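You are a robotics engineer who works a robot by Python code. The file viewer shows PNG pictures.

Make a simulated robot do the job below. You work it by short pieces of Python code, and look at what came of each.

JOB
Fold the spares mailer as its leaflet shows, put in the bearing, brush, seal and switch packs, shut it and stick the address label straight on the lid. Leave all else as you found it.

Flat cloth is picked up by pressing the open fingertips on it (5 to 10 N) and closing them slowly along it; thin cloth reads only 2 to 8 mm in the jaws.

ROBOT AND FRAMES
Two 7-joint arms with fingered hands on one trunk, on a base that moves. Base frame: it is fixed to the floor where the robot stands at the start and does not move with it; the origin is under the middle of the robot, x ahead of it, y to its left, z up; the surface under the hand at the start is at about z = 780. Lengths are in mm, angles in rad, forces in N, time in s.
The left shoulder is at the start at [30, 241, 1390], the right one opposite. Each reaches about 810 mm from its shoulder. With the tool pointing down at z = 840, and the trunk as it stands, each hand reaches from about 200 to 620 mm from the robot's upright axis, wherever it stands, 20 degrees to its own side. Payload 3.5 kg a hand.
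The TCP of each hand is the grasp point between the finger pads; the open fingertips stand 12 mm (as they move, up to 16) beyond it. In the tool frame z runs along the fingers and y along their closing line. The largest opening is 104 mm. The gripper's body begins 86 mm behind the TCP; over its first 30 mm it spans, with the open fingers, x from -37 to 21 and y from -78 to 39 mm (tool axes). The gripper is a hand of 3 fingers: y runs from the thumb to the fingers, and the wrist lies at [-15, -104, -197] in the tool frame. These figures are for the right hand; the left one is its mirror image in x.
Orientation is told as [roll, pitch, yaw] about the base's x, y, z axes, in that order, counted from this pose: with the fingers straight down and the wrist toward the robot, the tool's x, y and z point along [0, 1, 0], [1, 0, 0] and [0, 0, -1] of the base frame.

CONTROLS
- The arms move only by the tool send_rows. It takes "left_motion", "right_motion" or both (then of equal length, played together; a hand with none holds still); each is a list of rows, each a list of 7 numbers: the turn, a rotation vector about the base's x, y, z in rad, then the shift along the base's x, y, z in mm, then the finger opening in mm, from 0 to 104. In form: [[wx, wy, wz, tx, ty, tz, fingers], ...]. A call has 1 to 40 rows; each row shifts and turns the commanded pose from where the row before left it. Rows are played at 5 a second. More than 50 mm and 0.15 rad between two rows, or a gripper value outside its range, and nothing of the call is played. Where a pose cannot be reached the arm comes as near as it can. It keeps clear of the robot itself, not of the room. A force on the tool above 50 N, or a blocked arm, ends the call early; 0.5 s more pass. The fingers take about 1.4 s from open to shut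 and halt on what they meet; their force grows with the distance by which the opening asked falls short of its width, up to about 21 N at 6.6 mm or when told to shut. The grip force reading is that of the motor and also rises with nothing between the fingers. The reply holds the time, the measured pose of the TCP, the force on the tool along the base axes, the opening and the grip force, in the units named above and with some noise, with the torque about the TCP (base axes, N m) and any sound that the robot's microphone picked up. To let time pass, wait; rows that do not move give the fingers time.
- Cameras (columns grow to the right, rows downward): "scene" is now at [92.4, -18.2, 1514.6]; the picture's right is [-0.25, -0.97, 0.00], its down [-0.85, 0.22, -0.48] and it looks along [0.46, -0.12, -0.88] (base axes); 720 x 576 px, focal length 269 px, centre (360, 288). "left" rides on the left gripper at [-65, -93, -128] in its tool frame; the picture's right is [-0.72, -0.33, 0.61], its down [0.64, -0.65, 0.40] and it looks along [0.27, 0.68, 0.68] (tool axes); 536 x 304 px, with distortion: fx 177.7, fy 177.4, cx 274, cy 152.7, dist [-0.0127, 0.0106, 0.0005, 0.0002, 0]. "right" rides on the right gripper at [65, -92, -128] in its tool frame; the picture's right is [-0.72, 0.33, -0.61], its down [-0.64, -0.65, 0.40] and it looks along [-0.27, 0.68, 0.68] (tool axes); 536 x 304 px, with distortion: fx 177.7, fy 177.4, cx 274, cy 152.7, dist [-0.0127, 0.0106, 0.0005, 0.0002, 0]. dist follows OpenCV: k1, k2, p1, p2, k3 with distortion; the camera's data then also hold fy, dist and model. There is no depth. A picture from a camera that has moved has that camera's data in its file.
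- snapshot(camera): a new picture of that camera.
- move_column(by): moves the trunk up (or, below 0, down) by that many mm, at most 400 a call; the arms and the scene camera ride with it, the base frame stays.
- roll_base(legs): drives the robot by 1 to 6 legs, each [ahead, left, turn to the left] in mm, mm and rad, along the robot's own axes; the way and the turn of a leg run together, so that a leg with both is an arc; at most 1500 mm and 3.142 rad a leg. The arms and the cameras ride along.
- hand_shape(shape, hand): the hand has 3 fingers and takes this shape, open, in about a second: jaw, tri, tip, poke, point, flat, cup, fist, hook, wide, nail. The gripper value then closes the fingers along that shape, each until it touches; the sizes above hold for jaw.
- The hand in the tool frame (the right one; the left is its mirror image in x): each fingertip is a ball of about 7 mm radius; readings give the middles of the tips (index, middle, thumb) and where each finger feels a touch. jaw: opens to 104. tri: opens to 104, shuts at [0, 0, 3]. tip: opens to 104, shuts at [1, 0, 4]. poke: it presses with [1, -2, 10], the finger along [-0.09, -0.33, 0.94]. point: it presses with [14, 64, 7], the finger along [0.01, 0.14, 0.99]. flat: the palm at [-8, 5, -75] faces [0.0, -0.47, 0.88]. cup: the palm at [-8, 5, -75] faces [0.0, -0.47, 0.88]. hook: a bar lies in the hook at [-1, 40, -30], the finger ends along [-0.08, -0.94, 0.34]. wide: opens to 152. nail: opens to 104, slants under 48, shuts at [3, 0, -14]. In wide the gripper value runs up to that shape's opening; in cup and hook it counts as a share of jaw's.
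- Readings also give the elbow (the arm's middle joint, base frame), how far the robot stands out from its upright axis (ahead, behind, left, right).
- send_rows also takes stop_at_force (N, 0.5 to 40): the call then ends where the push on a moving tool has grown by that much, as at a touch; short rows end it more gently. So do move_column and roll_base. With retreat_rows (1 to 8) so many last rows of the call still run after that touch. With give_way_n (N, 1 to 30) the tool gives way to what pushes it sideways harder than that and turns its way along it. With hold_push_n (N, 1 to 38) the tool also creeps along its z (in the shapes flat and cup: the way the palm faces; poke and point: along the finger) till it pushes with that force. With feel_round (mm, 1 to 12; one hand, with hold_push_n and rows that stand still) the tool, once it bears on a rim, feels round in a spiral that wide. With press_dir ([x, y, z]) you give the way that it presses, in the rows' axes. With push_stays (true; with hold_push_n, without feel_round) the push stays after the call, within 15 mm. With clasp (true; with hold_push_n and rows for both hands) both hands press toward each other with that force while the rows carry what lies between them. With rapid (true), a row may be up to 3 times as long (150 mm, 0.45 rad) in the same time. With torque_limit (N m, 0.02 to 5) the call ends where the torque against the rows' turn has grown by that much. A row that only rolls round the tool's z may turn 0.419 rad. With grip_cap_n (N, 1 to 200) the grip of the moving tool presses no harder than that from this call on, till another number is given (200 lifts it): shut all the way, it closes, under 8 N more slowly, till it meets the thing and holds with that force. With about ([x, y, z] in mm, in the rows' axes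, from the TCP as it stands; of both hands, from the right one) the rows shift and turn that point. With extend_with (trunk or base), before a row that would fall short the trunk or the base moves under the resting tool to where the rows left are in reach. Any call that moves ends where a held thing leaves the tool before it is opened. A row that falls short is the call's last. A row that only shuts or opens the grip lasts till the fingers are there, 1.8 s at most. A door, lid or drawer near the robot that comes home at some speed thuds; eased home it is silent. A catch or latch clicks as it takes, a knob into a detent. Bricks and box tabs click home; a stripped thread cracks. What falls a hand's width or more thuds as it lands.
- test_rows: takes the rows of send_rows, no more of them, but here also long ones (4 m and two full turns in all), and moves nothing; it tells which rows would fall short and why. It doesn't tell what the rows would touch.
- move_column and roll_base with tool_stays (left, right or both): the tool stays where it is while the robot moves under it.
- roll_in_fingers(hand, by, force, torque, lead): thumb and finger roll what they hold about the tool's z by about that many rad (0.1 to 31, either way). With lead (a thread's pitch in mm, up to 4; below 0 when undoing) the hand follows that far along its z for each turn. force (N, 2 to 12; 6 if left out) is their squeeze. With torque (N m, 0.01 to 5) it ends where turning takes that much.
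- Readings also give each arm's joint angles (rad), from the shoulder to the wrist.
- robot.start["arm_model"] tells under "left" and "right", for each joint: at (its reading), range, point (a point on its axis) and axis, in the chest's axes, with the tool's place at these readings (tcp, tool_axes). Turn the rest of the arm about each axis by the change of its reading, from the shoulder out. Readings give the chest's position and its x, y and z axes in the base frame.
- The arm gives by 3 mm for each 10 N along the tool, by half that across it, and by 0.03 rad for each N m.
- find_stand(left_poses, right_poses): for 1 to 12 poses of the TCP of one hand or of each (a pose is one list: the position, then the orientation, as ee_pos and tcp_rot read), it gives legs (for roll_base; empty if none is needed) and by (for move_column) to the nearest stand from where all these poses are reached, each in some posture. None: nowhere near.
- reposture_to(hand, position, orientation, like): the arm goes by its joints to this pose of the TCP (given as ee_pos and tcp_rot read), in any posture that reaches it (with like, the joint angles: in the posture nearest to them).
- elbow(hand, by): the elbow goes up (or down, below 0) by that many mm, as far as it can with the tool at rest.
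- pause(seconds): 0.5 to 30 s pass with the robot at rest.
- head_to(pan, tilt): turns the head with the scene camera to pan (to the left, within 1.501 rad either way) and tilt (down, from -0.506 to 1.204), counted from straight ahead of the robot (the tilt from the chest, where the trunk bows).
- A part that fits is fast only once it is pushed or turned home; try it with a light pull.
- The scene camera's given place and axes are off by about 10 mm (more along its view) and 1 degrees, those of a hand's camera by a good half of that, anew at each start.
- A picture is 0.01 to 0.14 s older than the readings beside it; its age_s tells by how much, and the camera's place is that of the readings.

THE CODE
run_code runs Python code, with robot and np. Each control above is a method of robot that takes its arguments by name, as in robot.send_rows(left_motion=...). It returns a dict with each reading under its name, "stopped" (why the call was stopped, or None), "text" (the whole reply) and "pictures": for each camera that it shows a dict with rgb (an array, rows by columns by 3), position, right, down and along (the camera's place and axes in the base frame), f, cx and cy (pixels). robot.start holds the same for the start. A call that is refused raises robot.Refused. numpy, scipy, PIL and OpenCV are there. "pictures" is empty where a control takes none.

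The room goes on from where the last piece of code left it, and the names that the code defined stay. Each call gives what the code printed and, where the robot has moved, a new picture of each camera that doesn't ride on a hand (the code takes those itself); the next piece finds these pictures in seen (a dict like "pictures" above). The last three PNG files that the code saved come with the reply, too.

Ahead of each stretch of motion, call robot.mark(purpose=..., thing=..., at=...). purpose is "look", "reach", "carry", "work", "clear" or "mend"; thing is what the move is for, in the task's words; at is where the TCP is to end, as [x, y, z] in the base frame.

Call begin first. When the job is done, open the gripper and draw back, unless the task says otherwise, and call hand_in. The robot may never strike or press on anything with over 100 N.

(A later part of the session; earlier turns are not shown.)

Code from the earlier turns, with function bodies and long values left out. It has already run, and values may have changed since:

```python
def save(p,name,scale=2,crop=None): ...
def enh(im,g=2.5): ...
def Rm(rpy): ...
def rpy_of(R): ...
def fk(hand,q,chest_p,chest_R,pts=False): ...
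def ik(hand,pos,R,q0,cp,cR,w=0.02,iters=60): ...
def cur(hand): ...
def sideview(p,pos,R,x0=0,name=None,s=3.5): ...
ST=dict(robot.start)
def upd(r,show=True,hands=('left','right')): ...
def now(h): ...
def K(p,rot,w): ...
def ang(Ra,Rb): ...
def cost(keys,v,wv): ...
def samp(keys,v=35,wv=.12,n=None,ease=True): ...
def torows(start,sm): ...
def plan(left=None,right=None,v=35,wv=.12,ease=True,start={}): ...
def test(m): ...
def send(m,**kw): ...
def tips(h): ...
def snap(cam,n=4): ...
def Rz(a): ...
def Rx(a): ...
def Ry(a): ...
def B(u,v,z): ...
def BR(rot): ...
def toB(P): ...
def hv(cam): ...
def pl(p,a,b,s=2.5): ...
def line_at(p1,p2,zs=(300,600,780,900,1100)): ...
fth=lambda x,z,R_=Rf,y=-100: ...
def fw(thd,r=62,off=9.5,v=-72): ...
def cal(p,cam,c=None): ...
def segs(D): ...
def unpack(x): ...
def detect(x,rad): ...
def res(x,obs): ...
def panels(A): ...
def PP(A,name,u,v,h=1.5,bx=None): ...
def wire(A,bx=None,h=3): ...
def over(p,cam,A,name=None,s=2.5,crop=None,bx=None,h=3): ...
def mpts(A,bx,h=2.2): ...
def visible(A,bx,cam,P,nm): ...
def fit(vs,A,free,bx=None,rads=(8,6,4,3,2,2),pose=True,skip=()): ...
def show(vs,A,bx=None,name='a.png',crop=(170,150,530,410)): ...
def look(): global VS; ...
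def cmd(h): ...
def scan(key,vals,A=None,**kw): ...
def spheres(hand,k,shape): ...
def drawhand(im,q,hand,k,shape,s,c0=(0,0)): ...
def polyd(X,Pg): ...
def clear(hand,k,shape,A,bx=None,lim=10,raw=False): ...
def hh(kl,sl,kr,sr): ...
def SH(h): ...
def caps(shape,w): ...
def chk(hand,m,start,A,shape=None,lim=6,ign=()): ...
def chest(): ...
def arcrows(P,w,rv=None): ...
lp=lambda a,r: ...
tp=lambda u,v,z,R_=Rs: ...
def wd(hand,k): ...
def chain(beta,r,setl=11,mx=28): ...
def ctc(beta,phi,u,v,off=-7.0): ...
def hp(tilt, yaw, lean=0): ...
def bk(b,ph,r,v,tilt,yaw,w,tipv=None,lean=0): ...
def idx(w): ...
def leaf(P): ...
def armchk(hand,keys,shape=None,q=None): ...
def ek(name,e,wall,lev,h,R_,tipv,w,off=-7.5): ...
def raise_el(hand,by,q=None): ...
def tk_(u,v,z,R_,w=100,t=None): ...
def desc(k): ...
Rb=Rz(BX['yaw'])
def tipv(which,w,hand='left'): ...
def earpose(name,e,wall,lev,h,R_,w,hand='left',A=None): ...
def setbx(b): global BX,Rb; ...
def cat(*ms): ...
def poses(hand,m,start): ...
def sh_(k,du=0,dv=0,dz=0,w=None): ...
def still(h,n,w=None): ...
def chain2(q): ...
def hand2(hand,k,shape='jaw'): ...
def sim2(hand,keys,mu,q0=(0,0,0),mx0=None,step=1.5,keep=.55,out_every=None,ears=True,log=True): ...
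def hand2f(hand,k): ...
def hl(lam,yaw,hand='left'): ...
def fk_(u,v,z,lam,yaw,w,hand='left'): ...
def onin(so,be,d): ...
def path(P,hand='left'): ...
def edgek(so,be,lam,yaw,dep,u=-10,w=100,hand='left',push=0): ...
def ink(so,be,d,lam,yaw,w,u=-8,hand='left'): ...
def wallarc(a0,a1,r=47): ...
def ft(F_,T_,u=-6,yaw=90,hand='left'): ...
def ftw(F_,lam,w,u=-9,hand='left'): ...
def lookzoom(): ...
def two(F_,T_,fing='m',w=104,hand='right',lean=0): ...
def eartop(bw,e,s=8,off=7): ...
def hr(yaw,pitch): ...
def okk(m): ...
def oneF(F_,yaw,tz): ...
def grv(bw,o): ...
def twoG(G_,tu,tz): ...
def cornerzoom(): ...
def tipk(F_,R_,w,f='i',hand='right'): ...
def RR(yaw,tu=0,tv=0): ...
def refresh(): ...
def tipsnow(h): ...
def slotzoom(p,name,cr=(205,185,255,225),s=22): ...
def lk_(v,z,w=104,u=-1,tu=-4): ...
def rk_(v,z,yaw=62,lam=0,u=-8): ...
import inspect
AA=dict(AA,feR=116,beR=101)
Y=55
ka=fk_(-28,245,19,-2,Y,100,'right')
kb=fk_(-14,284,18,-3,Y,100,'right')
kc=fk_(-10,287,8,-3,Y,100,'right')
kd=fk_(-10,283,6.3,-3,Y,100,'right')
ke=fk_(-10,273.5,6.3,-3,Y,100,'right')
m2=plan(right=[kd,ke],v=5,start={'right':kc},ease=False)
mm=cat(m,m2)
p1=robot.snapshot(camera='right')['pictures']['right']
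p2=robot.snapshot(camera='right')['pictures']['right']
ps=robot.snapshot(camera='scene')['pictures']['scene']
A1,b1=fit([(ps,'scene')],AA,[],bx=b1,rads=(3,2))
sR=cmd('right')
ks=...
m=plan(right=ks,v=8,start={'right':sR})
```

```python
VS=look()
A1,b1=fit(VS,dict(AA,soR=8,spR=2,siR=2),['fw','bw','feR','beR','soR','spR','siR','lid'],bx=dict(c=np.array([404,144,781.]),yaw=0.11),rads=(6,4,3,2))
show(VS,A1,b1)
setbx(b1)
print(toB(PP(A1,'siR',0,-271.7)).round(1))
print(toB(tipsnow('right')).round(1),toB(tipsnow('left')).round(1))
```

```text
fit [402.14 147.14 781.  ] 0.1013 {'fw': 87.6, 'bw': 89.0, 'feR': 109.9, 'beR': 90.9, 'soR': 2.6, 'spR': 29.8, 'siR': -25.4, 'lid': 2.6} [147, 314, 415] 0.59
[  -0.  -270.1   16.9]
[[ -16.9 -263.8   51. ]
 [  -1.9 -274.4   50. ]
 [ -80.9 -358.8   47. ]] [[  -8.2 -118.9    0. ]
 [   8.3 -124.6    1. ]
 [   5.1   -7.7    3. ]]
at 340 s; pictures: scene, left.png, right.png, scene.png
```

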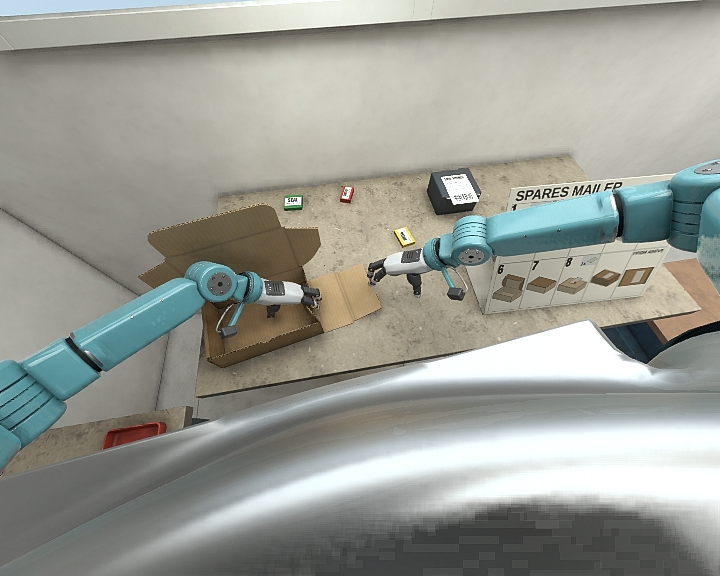

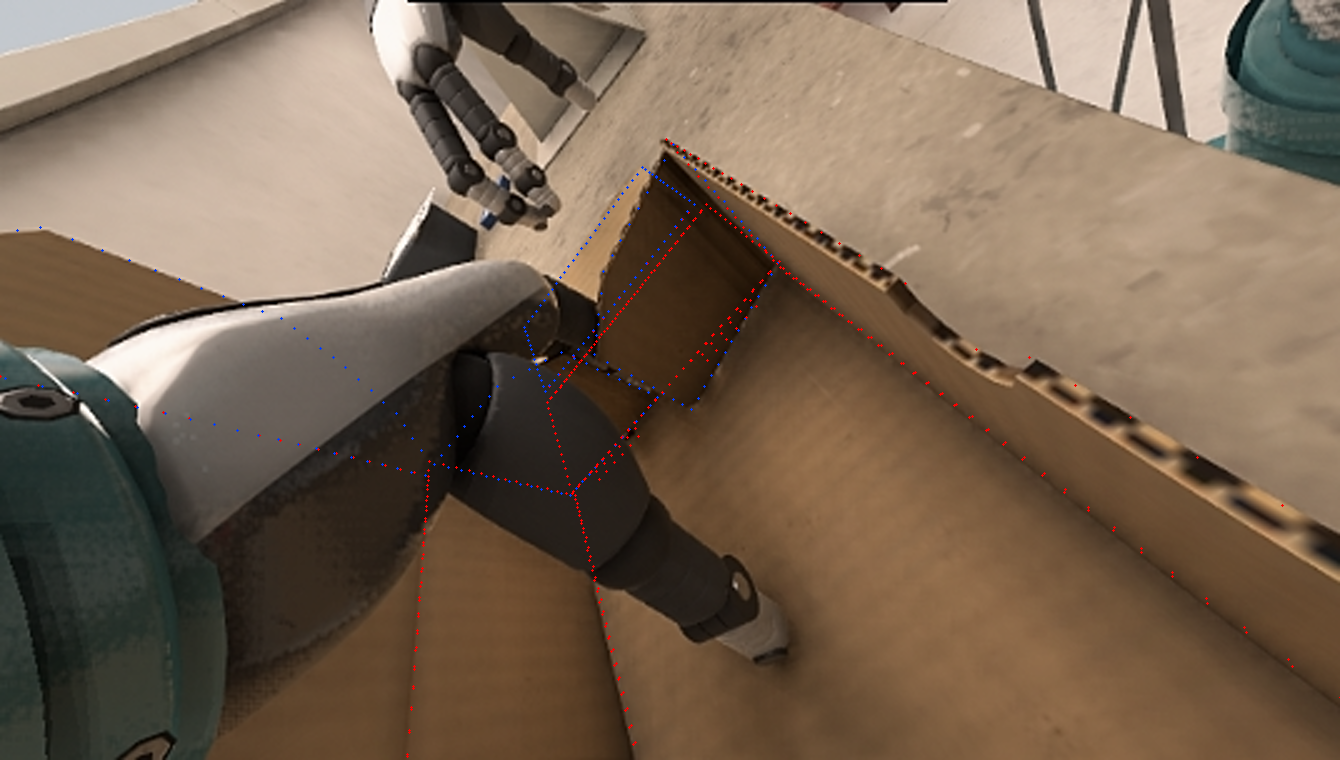

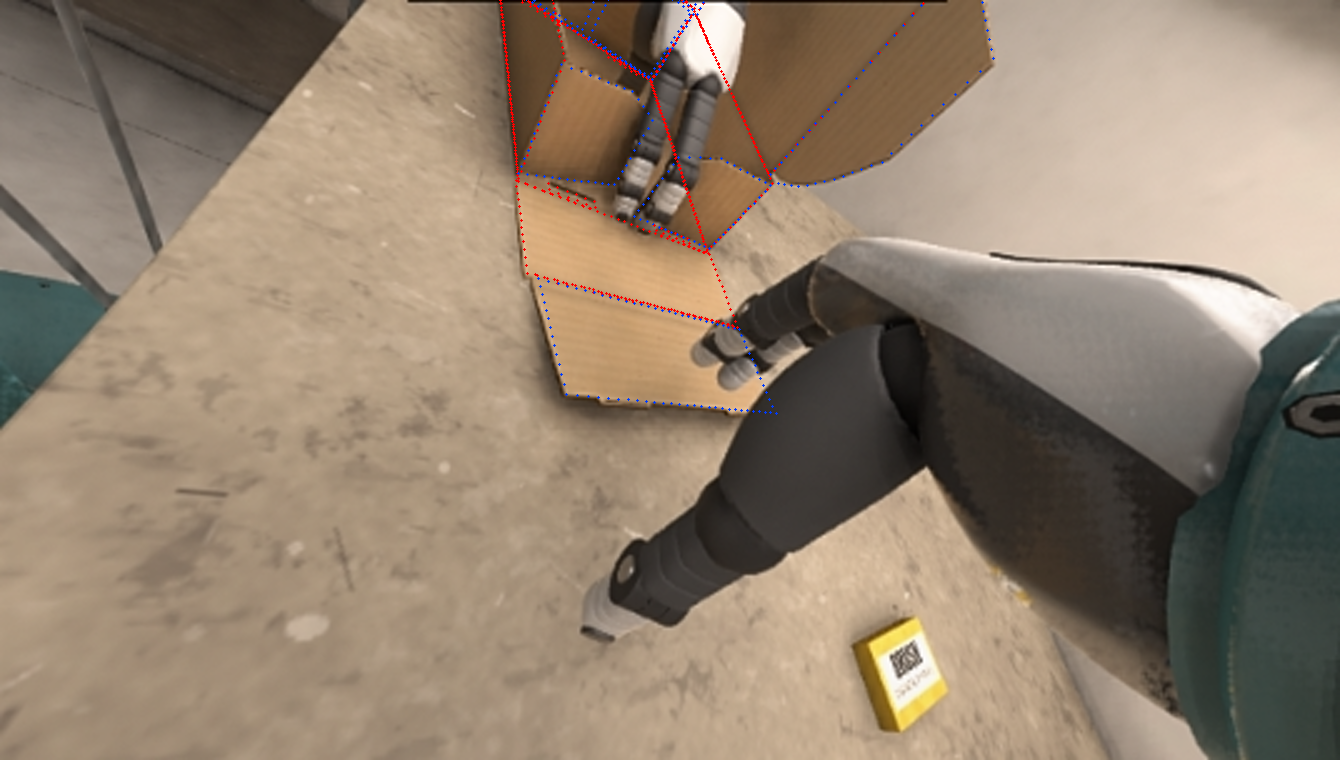

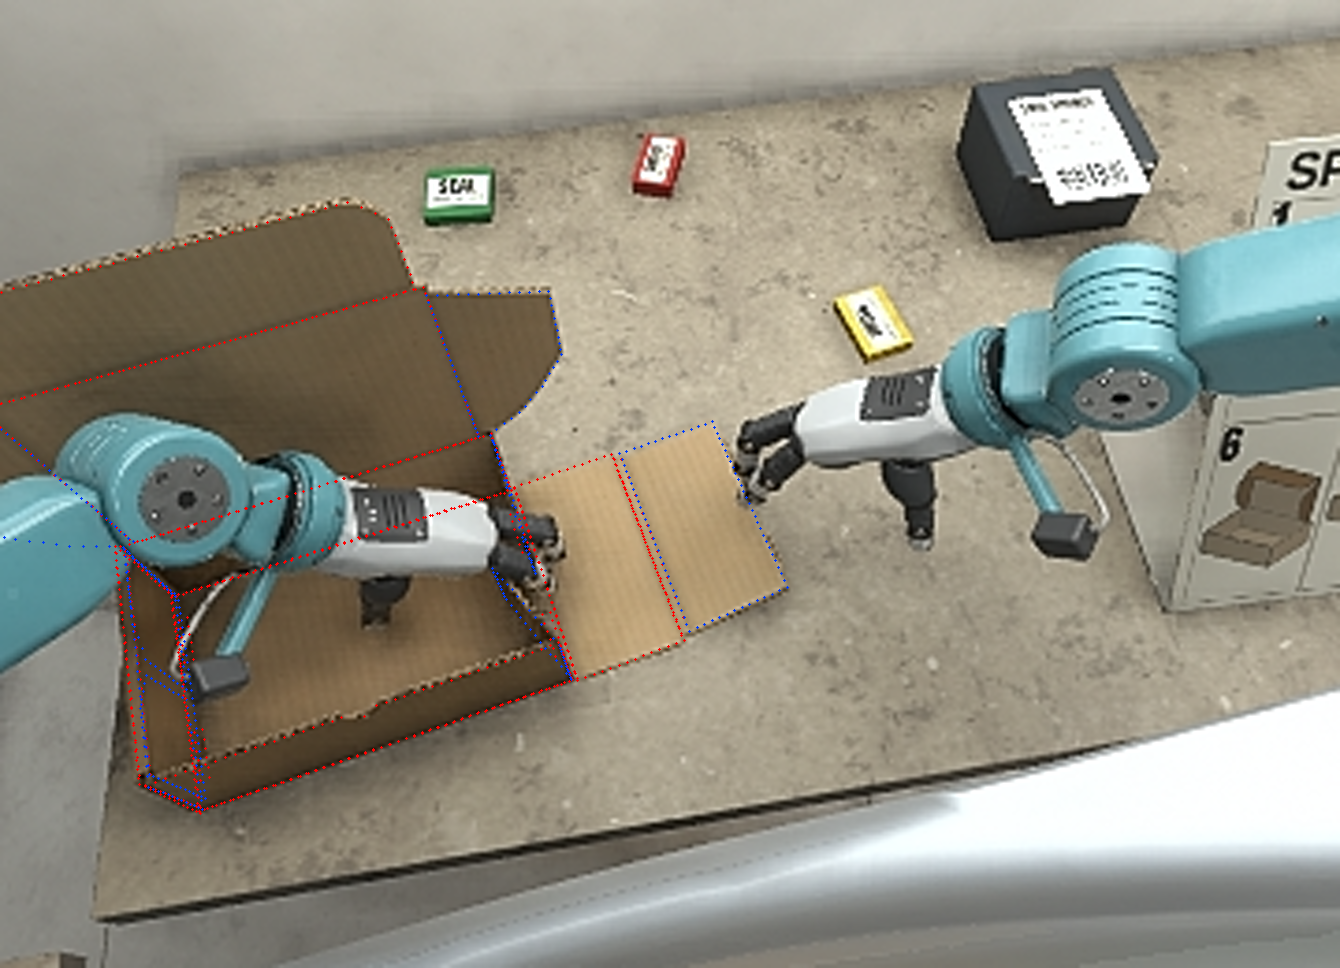

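```python
AA=dict(A1,spR=4,siR=4,soR=2)
print([j['range'] for j in robot.start['arm_model']['right']['joints']] if 'joints' in robot.start['arm_model']['right'] else robot.start['arm_model']['right'])
r=upd(robot.test_rows(right_motion=[[0,0,0,0,0,0,100]]),show=False) if False else None
sL=cmd('left');sR=cmd('right')
Tc=sL[0]+sL[1]@tipv('t',104);print('thumb cmd',toB(Tc).round(1))
def rotabout(k,c,R_): return K(c+R_@(k[0]-c),R_@k[1],k[2])
kL=sh_(rotabout(sL,Tc,Rb@Rx(np.radians(-11))@Rb.T),0,0,-1)
print(desc(kL),[toB(kL[0]+kL[1]@tipv(f,104)).round(1) for f in 'imt'])
Y=52
k0=[fk_(-12,283,42,0,Y,100,'right'),fk_(-8,288,22,-3,Y,100,'right'),fk_(-8,285,9,-3,Y,100,'right'),fk_(-8,280,8,-3,Y,100,'right')]
kk=[(2,4,-3,6.5),(5,9,0,8),(13,12,7,10),(27,13,17,14),(41,12,27,24),(52,10,30,34)]
ks=[edgek(so,be,lam,Y,dep,u=-8,hand='right',push=0.5) for so,be,lam,dep in kk]
for k in ks: print(desc(k),[toB(k[0]+k[1]@tipv(f,100,'right')).round(1).tolist() for f in 'it'],hh(kL,'jaw',k,'jaw'))
print(armchk('right',k0+ks))
m0=plan(left=[kL],right=k0,v=14,start={'left':sL,'right':sR});okk(m0)
m1=plan(right=ks,v=10,start={'right':k0[-1]});okk(cat(m0,m1))
```

```text
{'at': [-0.54821, 0.81699, 0.20298, 2.35427, 0.50824, -1.10322, 0.48468], 'range': [[-1.15192, 2.96706], [-0.40143, 2.56563], [-2.56563, 2.56563], [0.03491, 2.51327], [-2.86234, 2.86234], [-2.00713, 2.00713], [-3.00197, 3.00197]], 'point': [[20.0, -173.5, 0.0], [20.0, -240.5, 0.0], [-12.3, -306.5, -52.9], [-61.4, -464.4, -187.2], [29.9, -444.9, -194.5], [199.9, -366.0, -168.1], [234.2, -366.0, -211.1]], 'axis': [[0.0, -1.0, 0.0], [-0.8534, 0.0, 0.5212], [-0.3567, -0.7291, -0.5841], [0.2001, -0.6704, 0.7146], [0.8982, 0.4168, 0.1395], [0.3652, -0.8844, 0.2907], [0.6231, 0.0003, -0.7821]], 'slides': [False, False, False, False, False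, False, False], 'tcp': [309.6, -350.9, -362.5], 'tool_axes': [[-0.0009, 1.0, -0.0004], [0.9996, 0.0009, 0.0269], [0.0269, -0.0003, -0.9996]]}
thumb cmd [ 4.4 -9.5  0.3]
([0.1, -67.4, 14.5], [5.0, -12.0, -94.0], 104.0) [array([  -9.6, -125.4,   23. ]), array([   7.3, -126.4,   24. ]), array([ 4.4, -9.5, -0.7])]
([-38.4, -326.9, 16.7], [-2.0, 2.0, 52.0], 100.0) [[-8.0, -278.5, 10.7], [-74.1, -372.7, 16.6]] 131.9
([-38.4, -321.9, 32.7], [0.0, 0.0, 52.0], 100.0) [[-8.0, -273.3, 29.2], [-74.1, -367.6, 30.2]] 128.6
([-38.4, -310.3, 50.9], [4.0, -6.0, 52.0], 100.0) [[-8.0, -261.6, 53.3], [-74.1, -355.4, 42.8]] 120.7
([-38.4, -286.2, 70.7], [11.0, -13.0, 51.0], 100.0) [[-8.0, -238.7, 81.5], [-74.1, -329.2, 54.9]] 102.6
([-38.4, -253.3, 77.4], [17.0, -21.0, 49.0], 100.0) [[-8.0, -208.4, 96.3], [-74.1, -292.9, 54.4]] 76.4
([-38.4, -226.7, 80.4], [20.0, -23.0, 48.0], 100.0) [[-8.0, -182.8, 101.7], [-74.1, -265.0, 55.4]] 55.4
[(400.3, 67), (410.7, 68), (418.8, 66), (418.8, 69), (416.8, 70), (410.0, 71), (408.3, 62), (411.3, 55), (423.9, 57), (425.0, 70)]
6 rows: every row is in reach
21 rows: every row is in reach
at 340 s; pictures: scene
```

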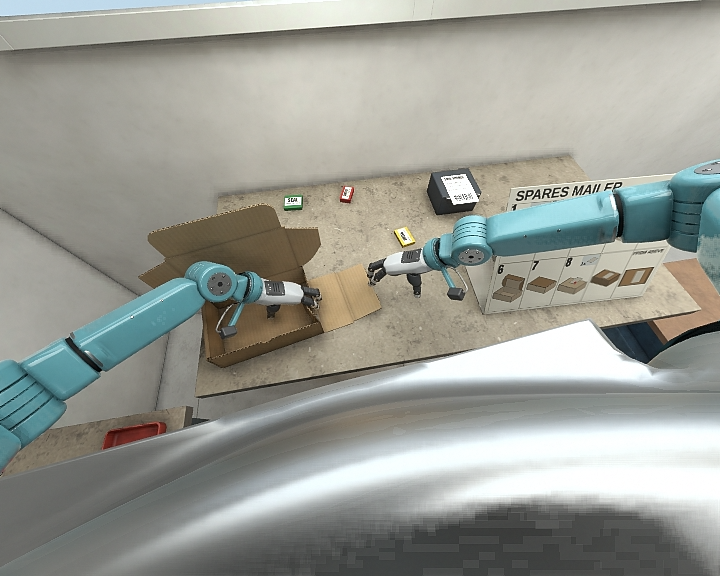

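```python
kL=sh_(rotabout(sL,Tc,Rb@Rx(np.radians(-14))@Rb.T),0,0,1)
print(clear('left',kL,'jaw',AA,lim=15))
m0=plan(left=[kL],right=k0,v=14,start={'left':sL,'right':sR})
if okk(m0):
    robot.mark(purpose='mend',thing='right side wall of the mailer',at=k0[-1][0].round().tolist())
    send(m0)
    VS=look();A1,b1=fit(VS,AA,['feR','beR','soR','siR'],rads=(4,3,2));show(VS,A1,b1)
    print(toB(PP(A1,'siR',0,-271.7,bx=b1)).round(1),toB(tips('right')).round(1),toB(tips('left')).round(1))
```

```text
{'base': (-9.2, [0, -60, 2]), 'feR': (4.1, [-8, 51, -47]), 'beR': (-3.0, [12, 64, -26]), 'table': (-6.2, [0, -60, 2])}
6 rows: every row is in reach
t 341.5 stopped: None
  left [412.1, 84.4, 804.3] [0.095, -0.223, -1.537] F [-2.4, 1.3, 13.5] T [0.81, 0.16, 0.12] w 93.6 g 0.1
  right [398.3, -180.4, 796.5] [-0.031, 0.053, 1.02] F [-0.3, -1.2, 0.0] T [0.02, 0.0, 0.0] w 95.2 g 0.0
  > left_touch: [-, -, [-5.0, -63.3, 8.3]]
  > right_touch: [[9.2, 60.2, -0.3], -, -]
  > left joints allow a turn about the tool's z of: [2.618, -0.349]
  > right joints allow a turn about the tool's z of: [2.618, 0.0]
fit [402.42 147.   781.  ] 0.1 {'feR': 109.8, 'beR': 93.5, 'soR': 0.2, 'siR': 4.3} [140, 184, 411] 0.51
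[  -0.1 -271.1   12.9] [[  -7.5 -277.6    8.5]
 [   7.  -288.4    8.7]
 [ -71.8 -372.1   16.4]] [[  -6.8 -120.6   33. ]
 [  11.  -123.2   33.8]
 [   6.8   -7.2    9.5]]
at 350 s; pictures: scene, left.png, right.png, scene.png
```

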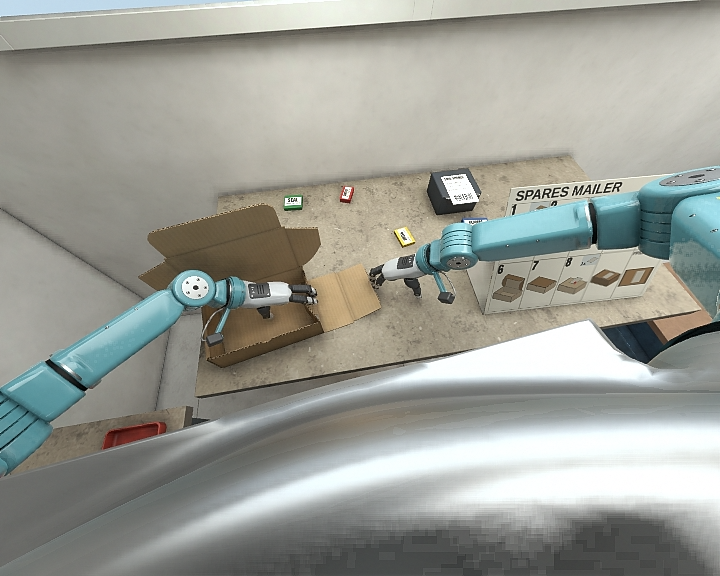

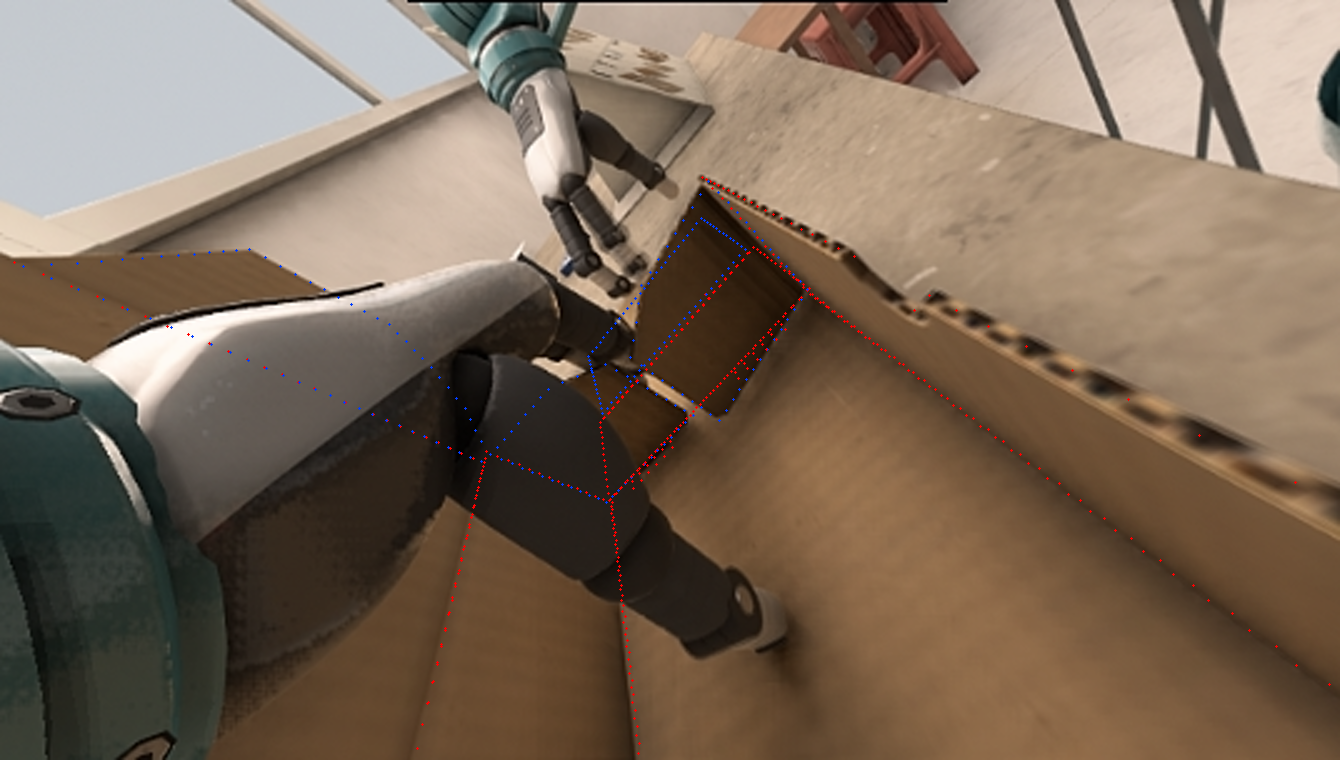

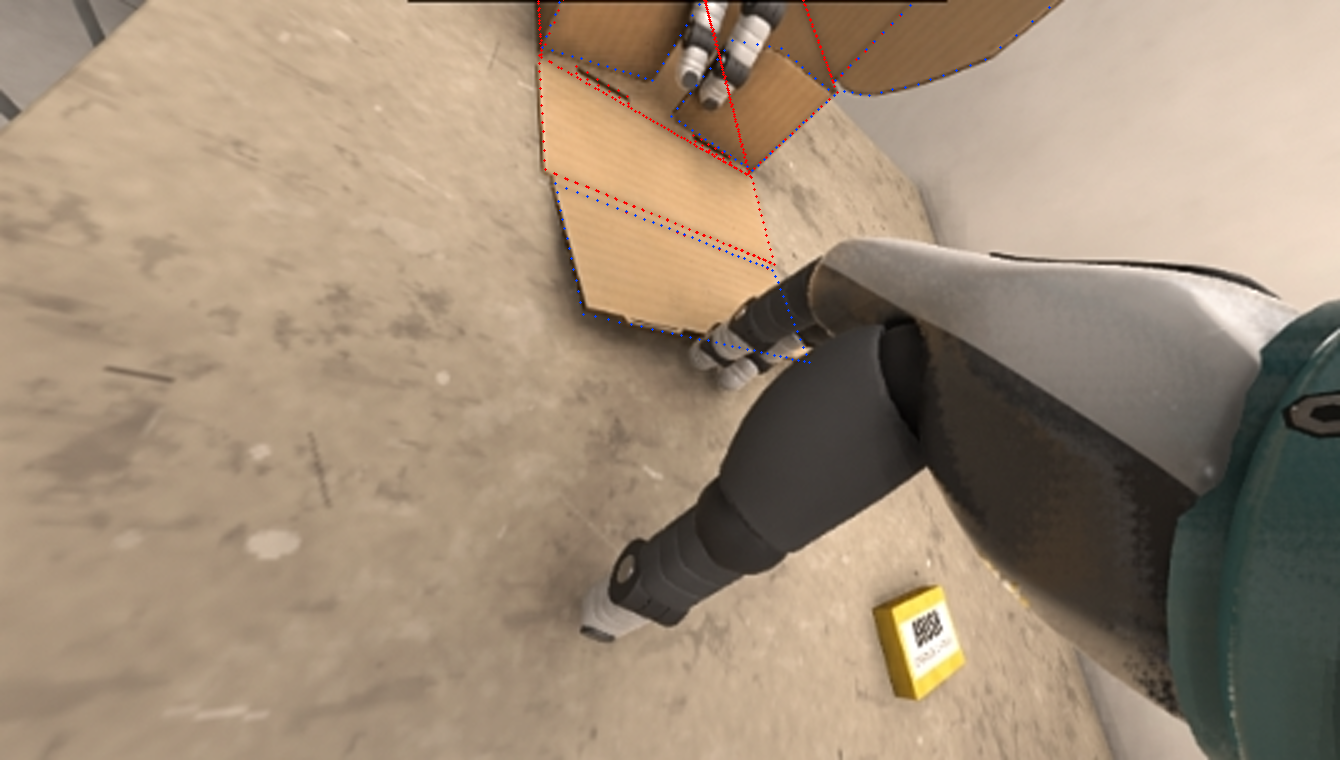

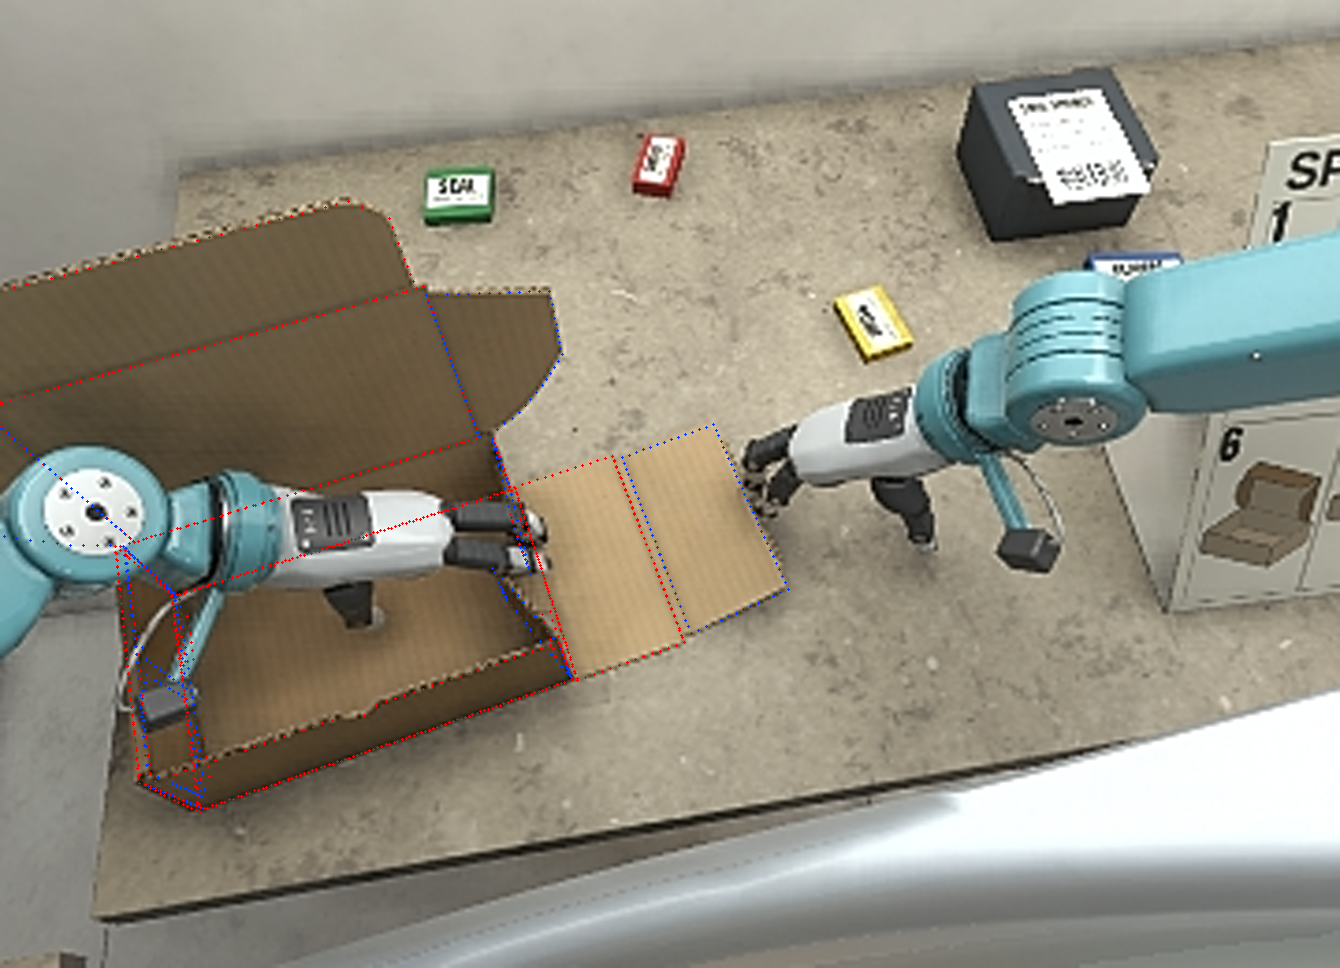

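```python
kk=[(1,5,-3,5),(5,9,0,7),(13,12,7,10),(27,13,17,14),(41,12,27,24),(52,10,30,34)]
ks=[edgek(so,be,lam,Y,dep,u=-8,hand='right',push=-0.5) for so,be,lam,dep in kk]
m1=plan(right=ks,v=10,start={'right':k0[-1]})
if okk(m1):
    robot.mark(purpose='work',thing='right side wall of the mailer',at=ks[-1][0].round().tolist())
    send(m1)
    VS=[(robot.snapshot(camera=c)['pictures'][c],c) for c in('left','right','scene')]
    A1,b1=fit(VS,dict(AA,soR=52,spR=10,siR=10),['feR','beR','soR','siR'],rads=(6,4,3,2));show(VS,A1,b1)
    print(toB(PP(A1,'siR',0,-271.7,bx=b1)).round(1),toB(tips('right')).round(1),toB(tips('left')).round(1))
```

```text
15 rows: every row is in reach
t 356.1 stopped: None
  left [410.6, 83.8, 805.0] [0.09, -0.226, -1.534] F [-2.8, 1.2, 12.2] T [0.84, 0.14, 0.21] w 92.6 g 0.0
  right [387.1, -80.1, 862.1] [0.335, -0.399, 0.957] F [-0.2, -2.6, -0.1] T [0.06, -0.03, -0.03] w 96.4 g 0.1
  > left_touch: [-, -, [-3.4, -65.0, 8.1]]
  > right_touch: [[9.8, 65.9, 7.5], -, -]
  > right joints allow a turn about the tool's z of: [0.175, -2.793]
fit [402.27 146.38 781.  ] 0.1018 {'feR': 109.8, 'beR': 93.5, 'soR': 53.0, 'siR': 7.8} [189, 387, 394] 0.7
[   0.1 -191.9  133.2] [[  -7.9 -179.8  102.8]
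 [   5.9 -189.7   95.6]
 [ -72.7 -264.2   56.4]] [[  -6.9 -122.5   33.6]
 [   9.6 -123.6   34.6]
 [   5.7   -8.1    9.8]]
at 359 s; pictures: scene, left.png, right.png, scene.png
```

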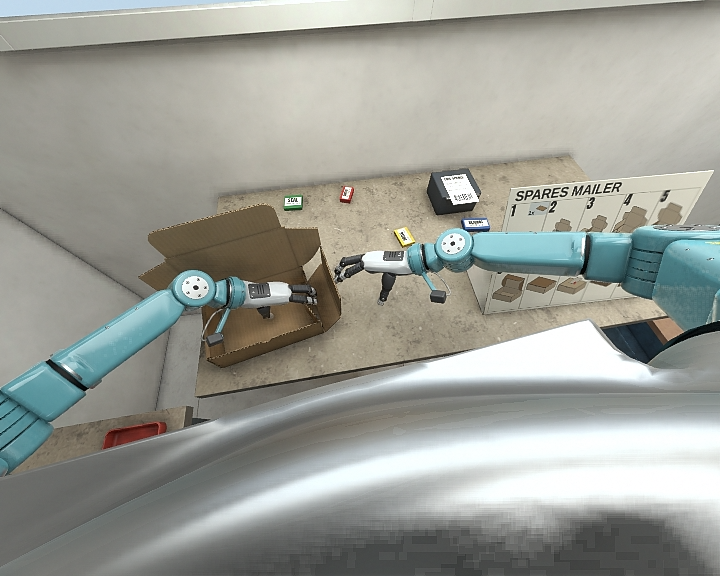

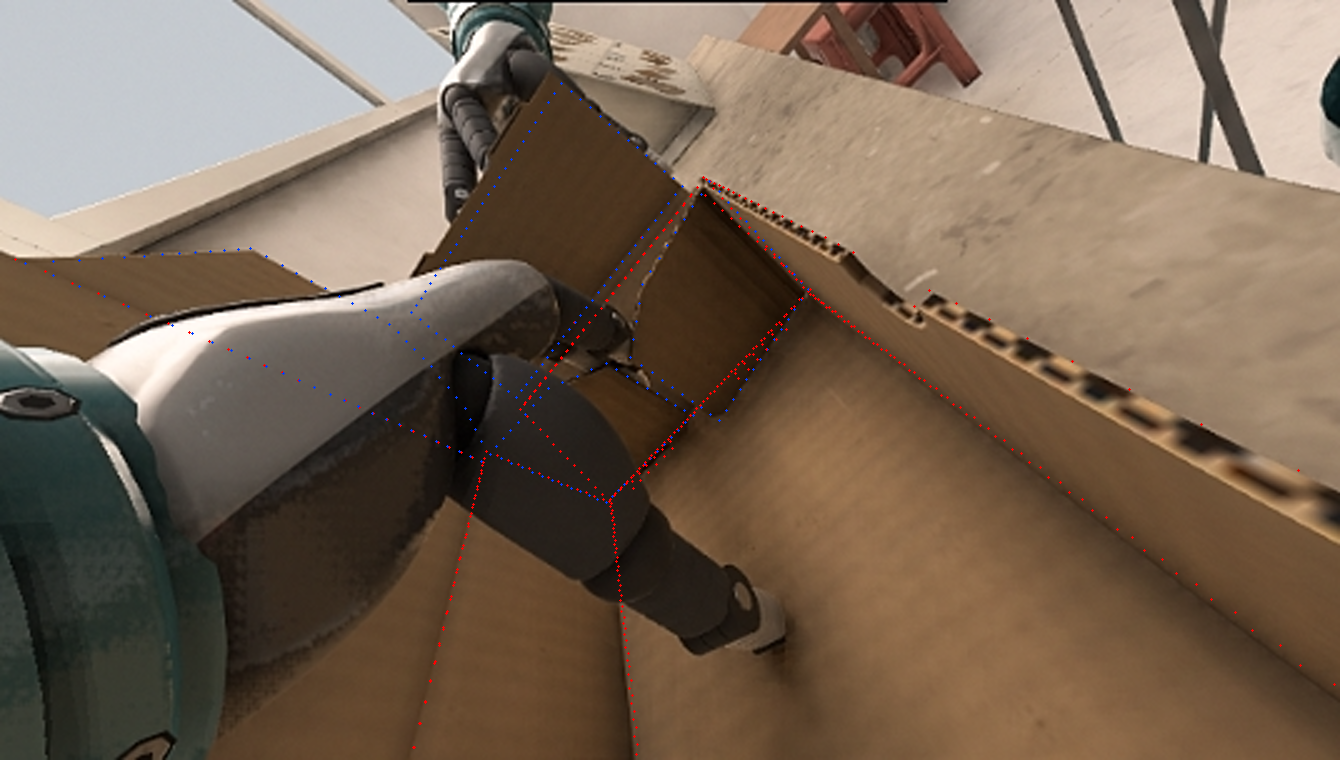

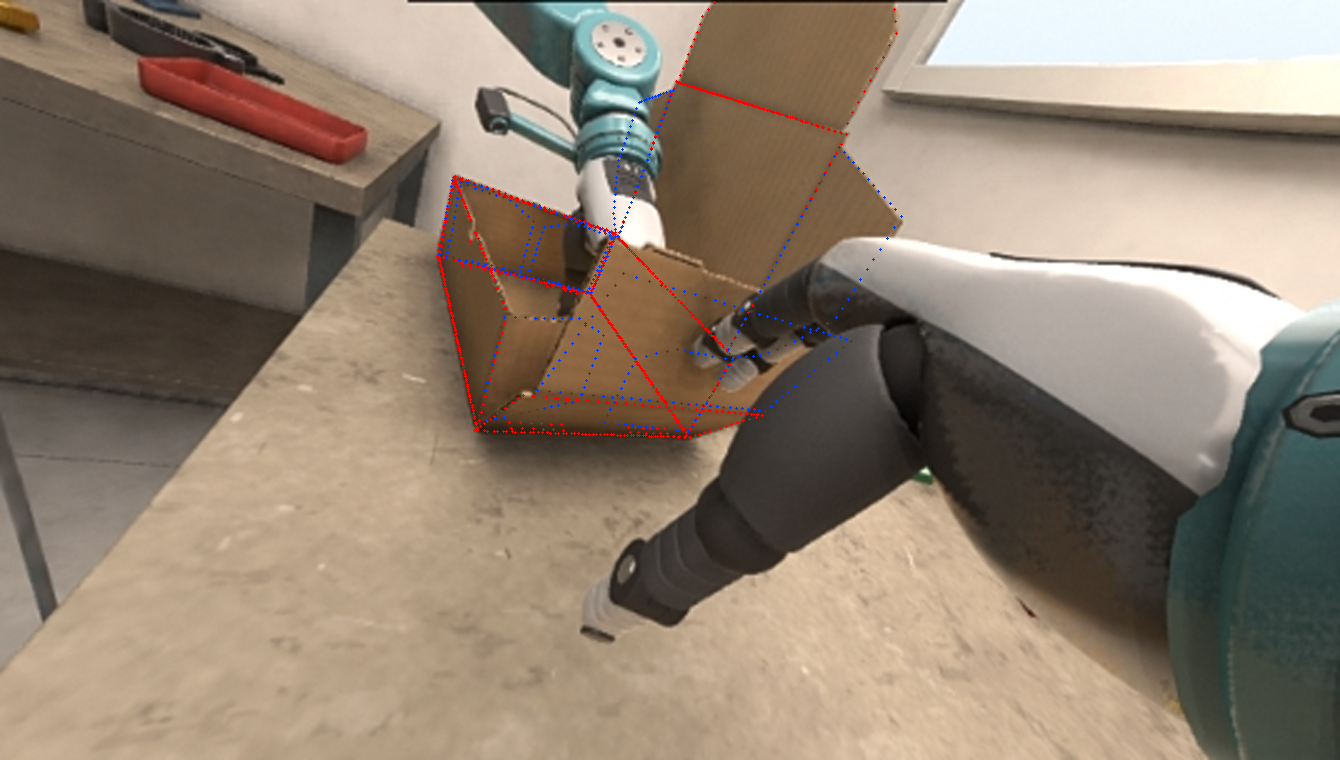

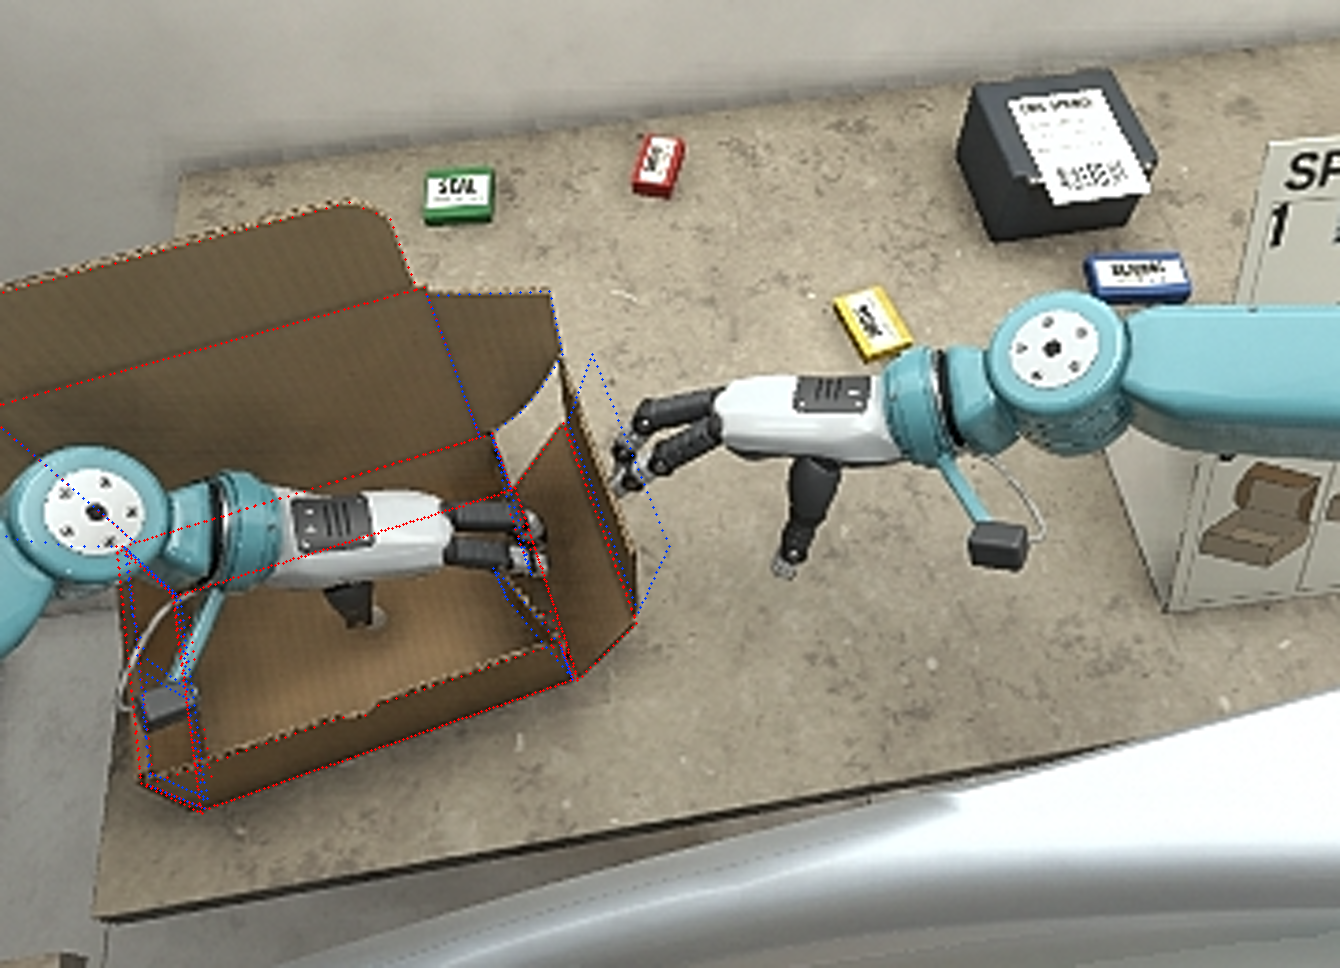

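```python
A1,b1=fit(VS,dict(AA,soR=53,spR=17,siR=17,feR=110,beR=94),['soR','siR'],rads=(6,4,3,2));show(VS,A1,b1)
setbx(b1);AA=dict(A1)
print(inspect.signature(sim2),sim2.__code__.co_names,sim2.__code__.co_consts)
sL=cmd('left');print(desc(sL),desc(kL))
Tc=kL[0]+kL[1]@tipv('t',104)
for t in(6,12,18,21):
    k=sh_(rotabout(kL,Tc,Rb@Rx(np.radians(-t))@Rb.T),0,0,4)
    print(t,toB(k[0]+k[1]@tipv('i',104)).round(1),clear('left',k,'jaw',AA,lim=15),wd('left',k))
print(ST['left_joint angles'],ST['right_joint angles'])
```

```text
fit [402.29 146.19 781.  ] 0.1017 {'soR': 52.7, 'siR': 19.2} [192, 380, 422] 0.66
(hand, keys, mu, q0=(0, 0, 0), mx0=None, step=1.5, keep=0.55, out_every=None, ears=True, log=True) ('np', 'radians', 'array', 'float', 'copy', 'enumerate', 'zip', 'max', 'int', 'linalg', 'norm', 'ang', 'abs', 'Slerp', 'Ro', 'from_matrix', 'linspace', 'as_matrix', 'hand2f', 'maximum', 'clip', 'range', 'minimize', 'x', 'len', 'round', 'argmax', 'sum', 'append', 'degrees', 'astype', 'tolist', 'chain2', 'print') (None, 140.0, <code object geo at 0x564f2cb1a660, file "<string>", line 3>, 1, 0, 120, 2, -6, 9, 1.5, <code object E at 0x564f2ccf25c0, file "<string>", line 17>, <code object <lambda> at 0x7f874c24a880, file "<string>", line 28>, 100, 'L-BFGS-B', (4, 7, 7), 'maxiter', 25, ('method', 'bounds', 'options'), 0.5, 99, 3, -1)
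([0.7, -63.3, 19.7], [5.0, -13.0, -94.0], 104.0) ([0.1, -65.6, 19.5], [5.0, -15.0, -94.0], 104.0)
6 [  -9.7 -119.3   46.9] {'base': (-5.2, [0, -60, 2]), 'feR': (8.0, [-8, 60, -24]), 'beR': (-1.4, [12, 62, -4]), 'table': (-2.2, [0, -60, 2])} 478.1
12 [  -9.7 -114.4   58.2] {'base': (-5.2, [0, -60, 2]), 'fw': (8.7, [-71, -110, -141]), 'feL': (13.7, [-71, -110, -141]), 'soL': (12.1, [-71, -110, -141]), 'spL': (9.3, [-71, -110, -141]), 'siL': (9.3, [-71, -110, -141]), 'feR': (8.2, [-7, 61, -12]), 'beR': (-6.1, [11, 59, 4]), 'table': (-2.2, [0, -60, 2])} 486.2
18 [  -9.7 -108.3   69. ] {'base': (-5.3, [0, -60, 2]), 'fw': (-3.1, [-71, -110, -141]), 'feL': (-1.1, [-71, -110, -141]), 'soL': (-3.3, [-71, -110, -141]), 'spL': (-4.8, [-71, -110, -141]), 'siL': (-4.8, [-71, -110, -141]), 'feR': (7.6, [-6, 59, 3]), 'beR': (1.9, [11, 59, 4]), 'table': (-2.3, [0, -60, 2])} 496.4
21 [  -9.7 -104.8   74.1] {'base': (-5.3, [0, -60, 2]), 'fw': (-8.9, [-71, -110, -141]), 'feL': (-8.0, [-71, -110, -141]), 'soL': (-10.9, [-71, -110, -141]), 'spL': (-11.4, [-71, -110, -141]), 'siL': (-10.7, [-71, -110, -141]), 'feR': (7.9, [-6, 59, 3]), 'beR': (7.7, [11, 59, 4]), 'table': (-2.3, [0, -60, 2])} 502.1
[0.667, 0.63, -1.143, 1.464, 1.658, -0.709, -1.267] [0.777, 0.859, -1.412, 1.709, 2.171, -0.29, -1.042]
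at 361 s; pictures: scene, left.png, right.png, scene.png
```

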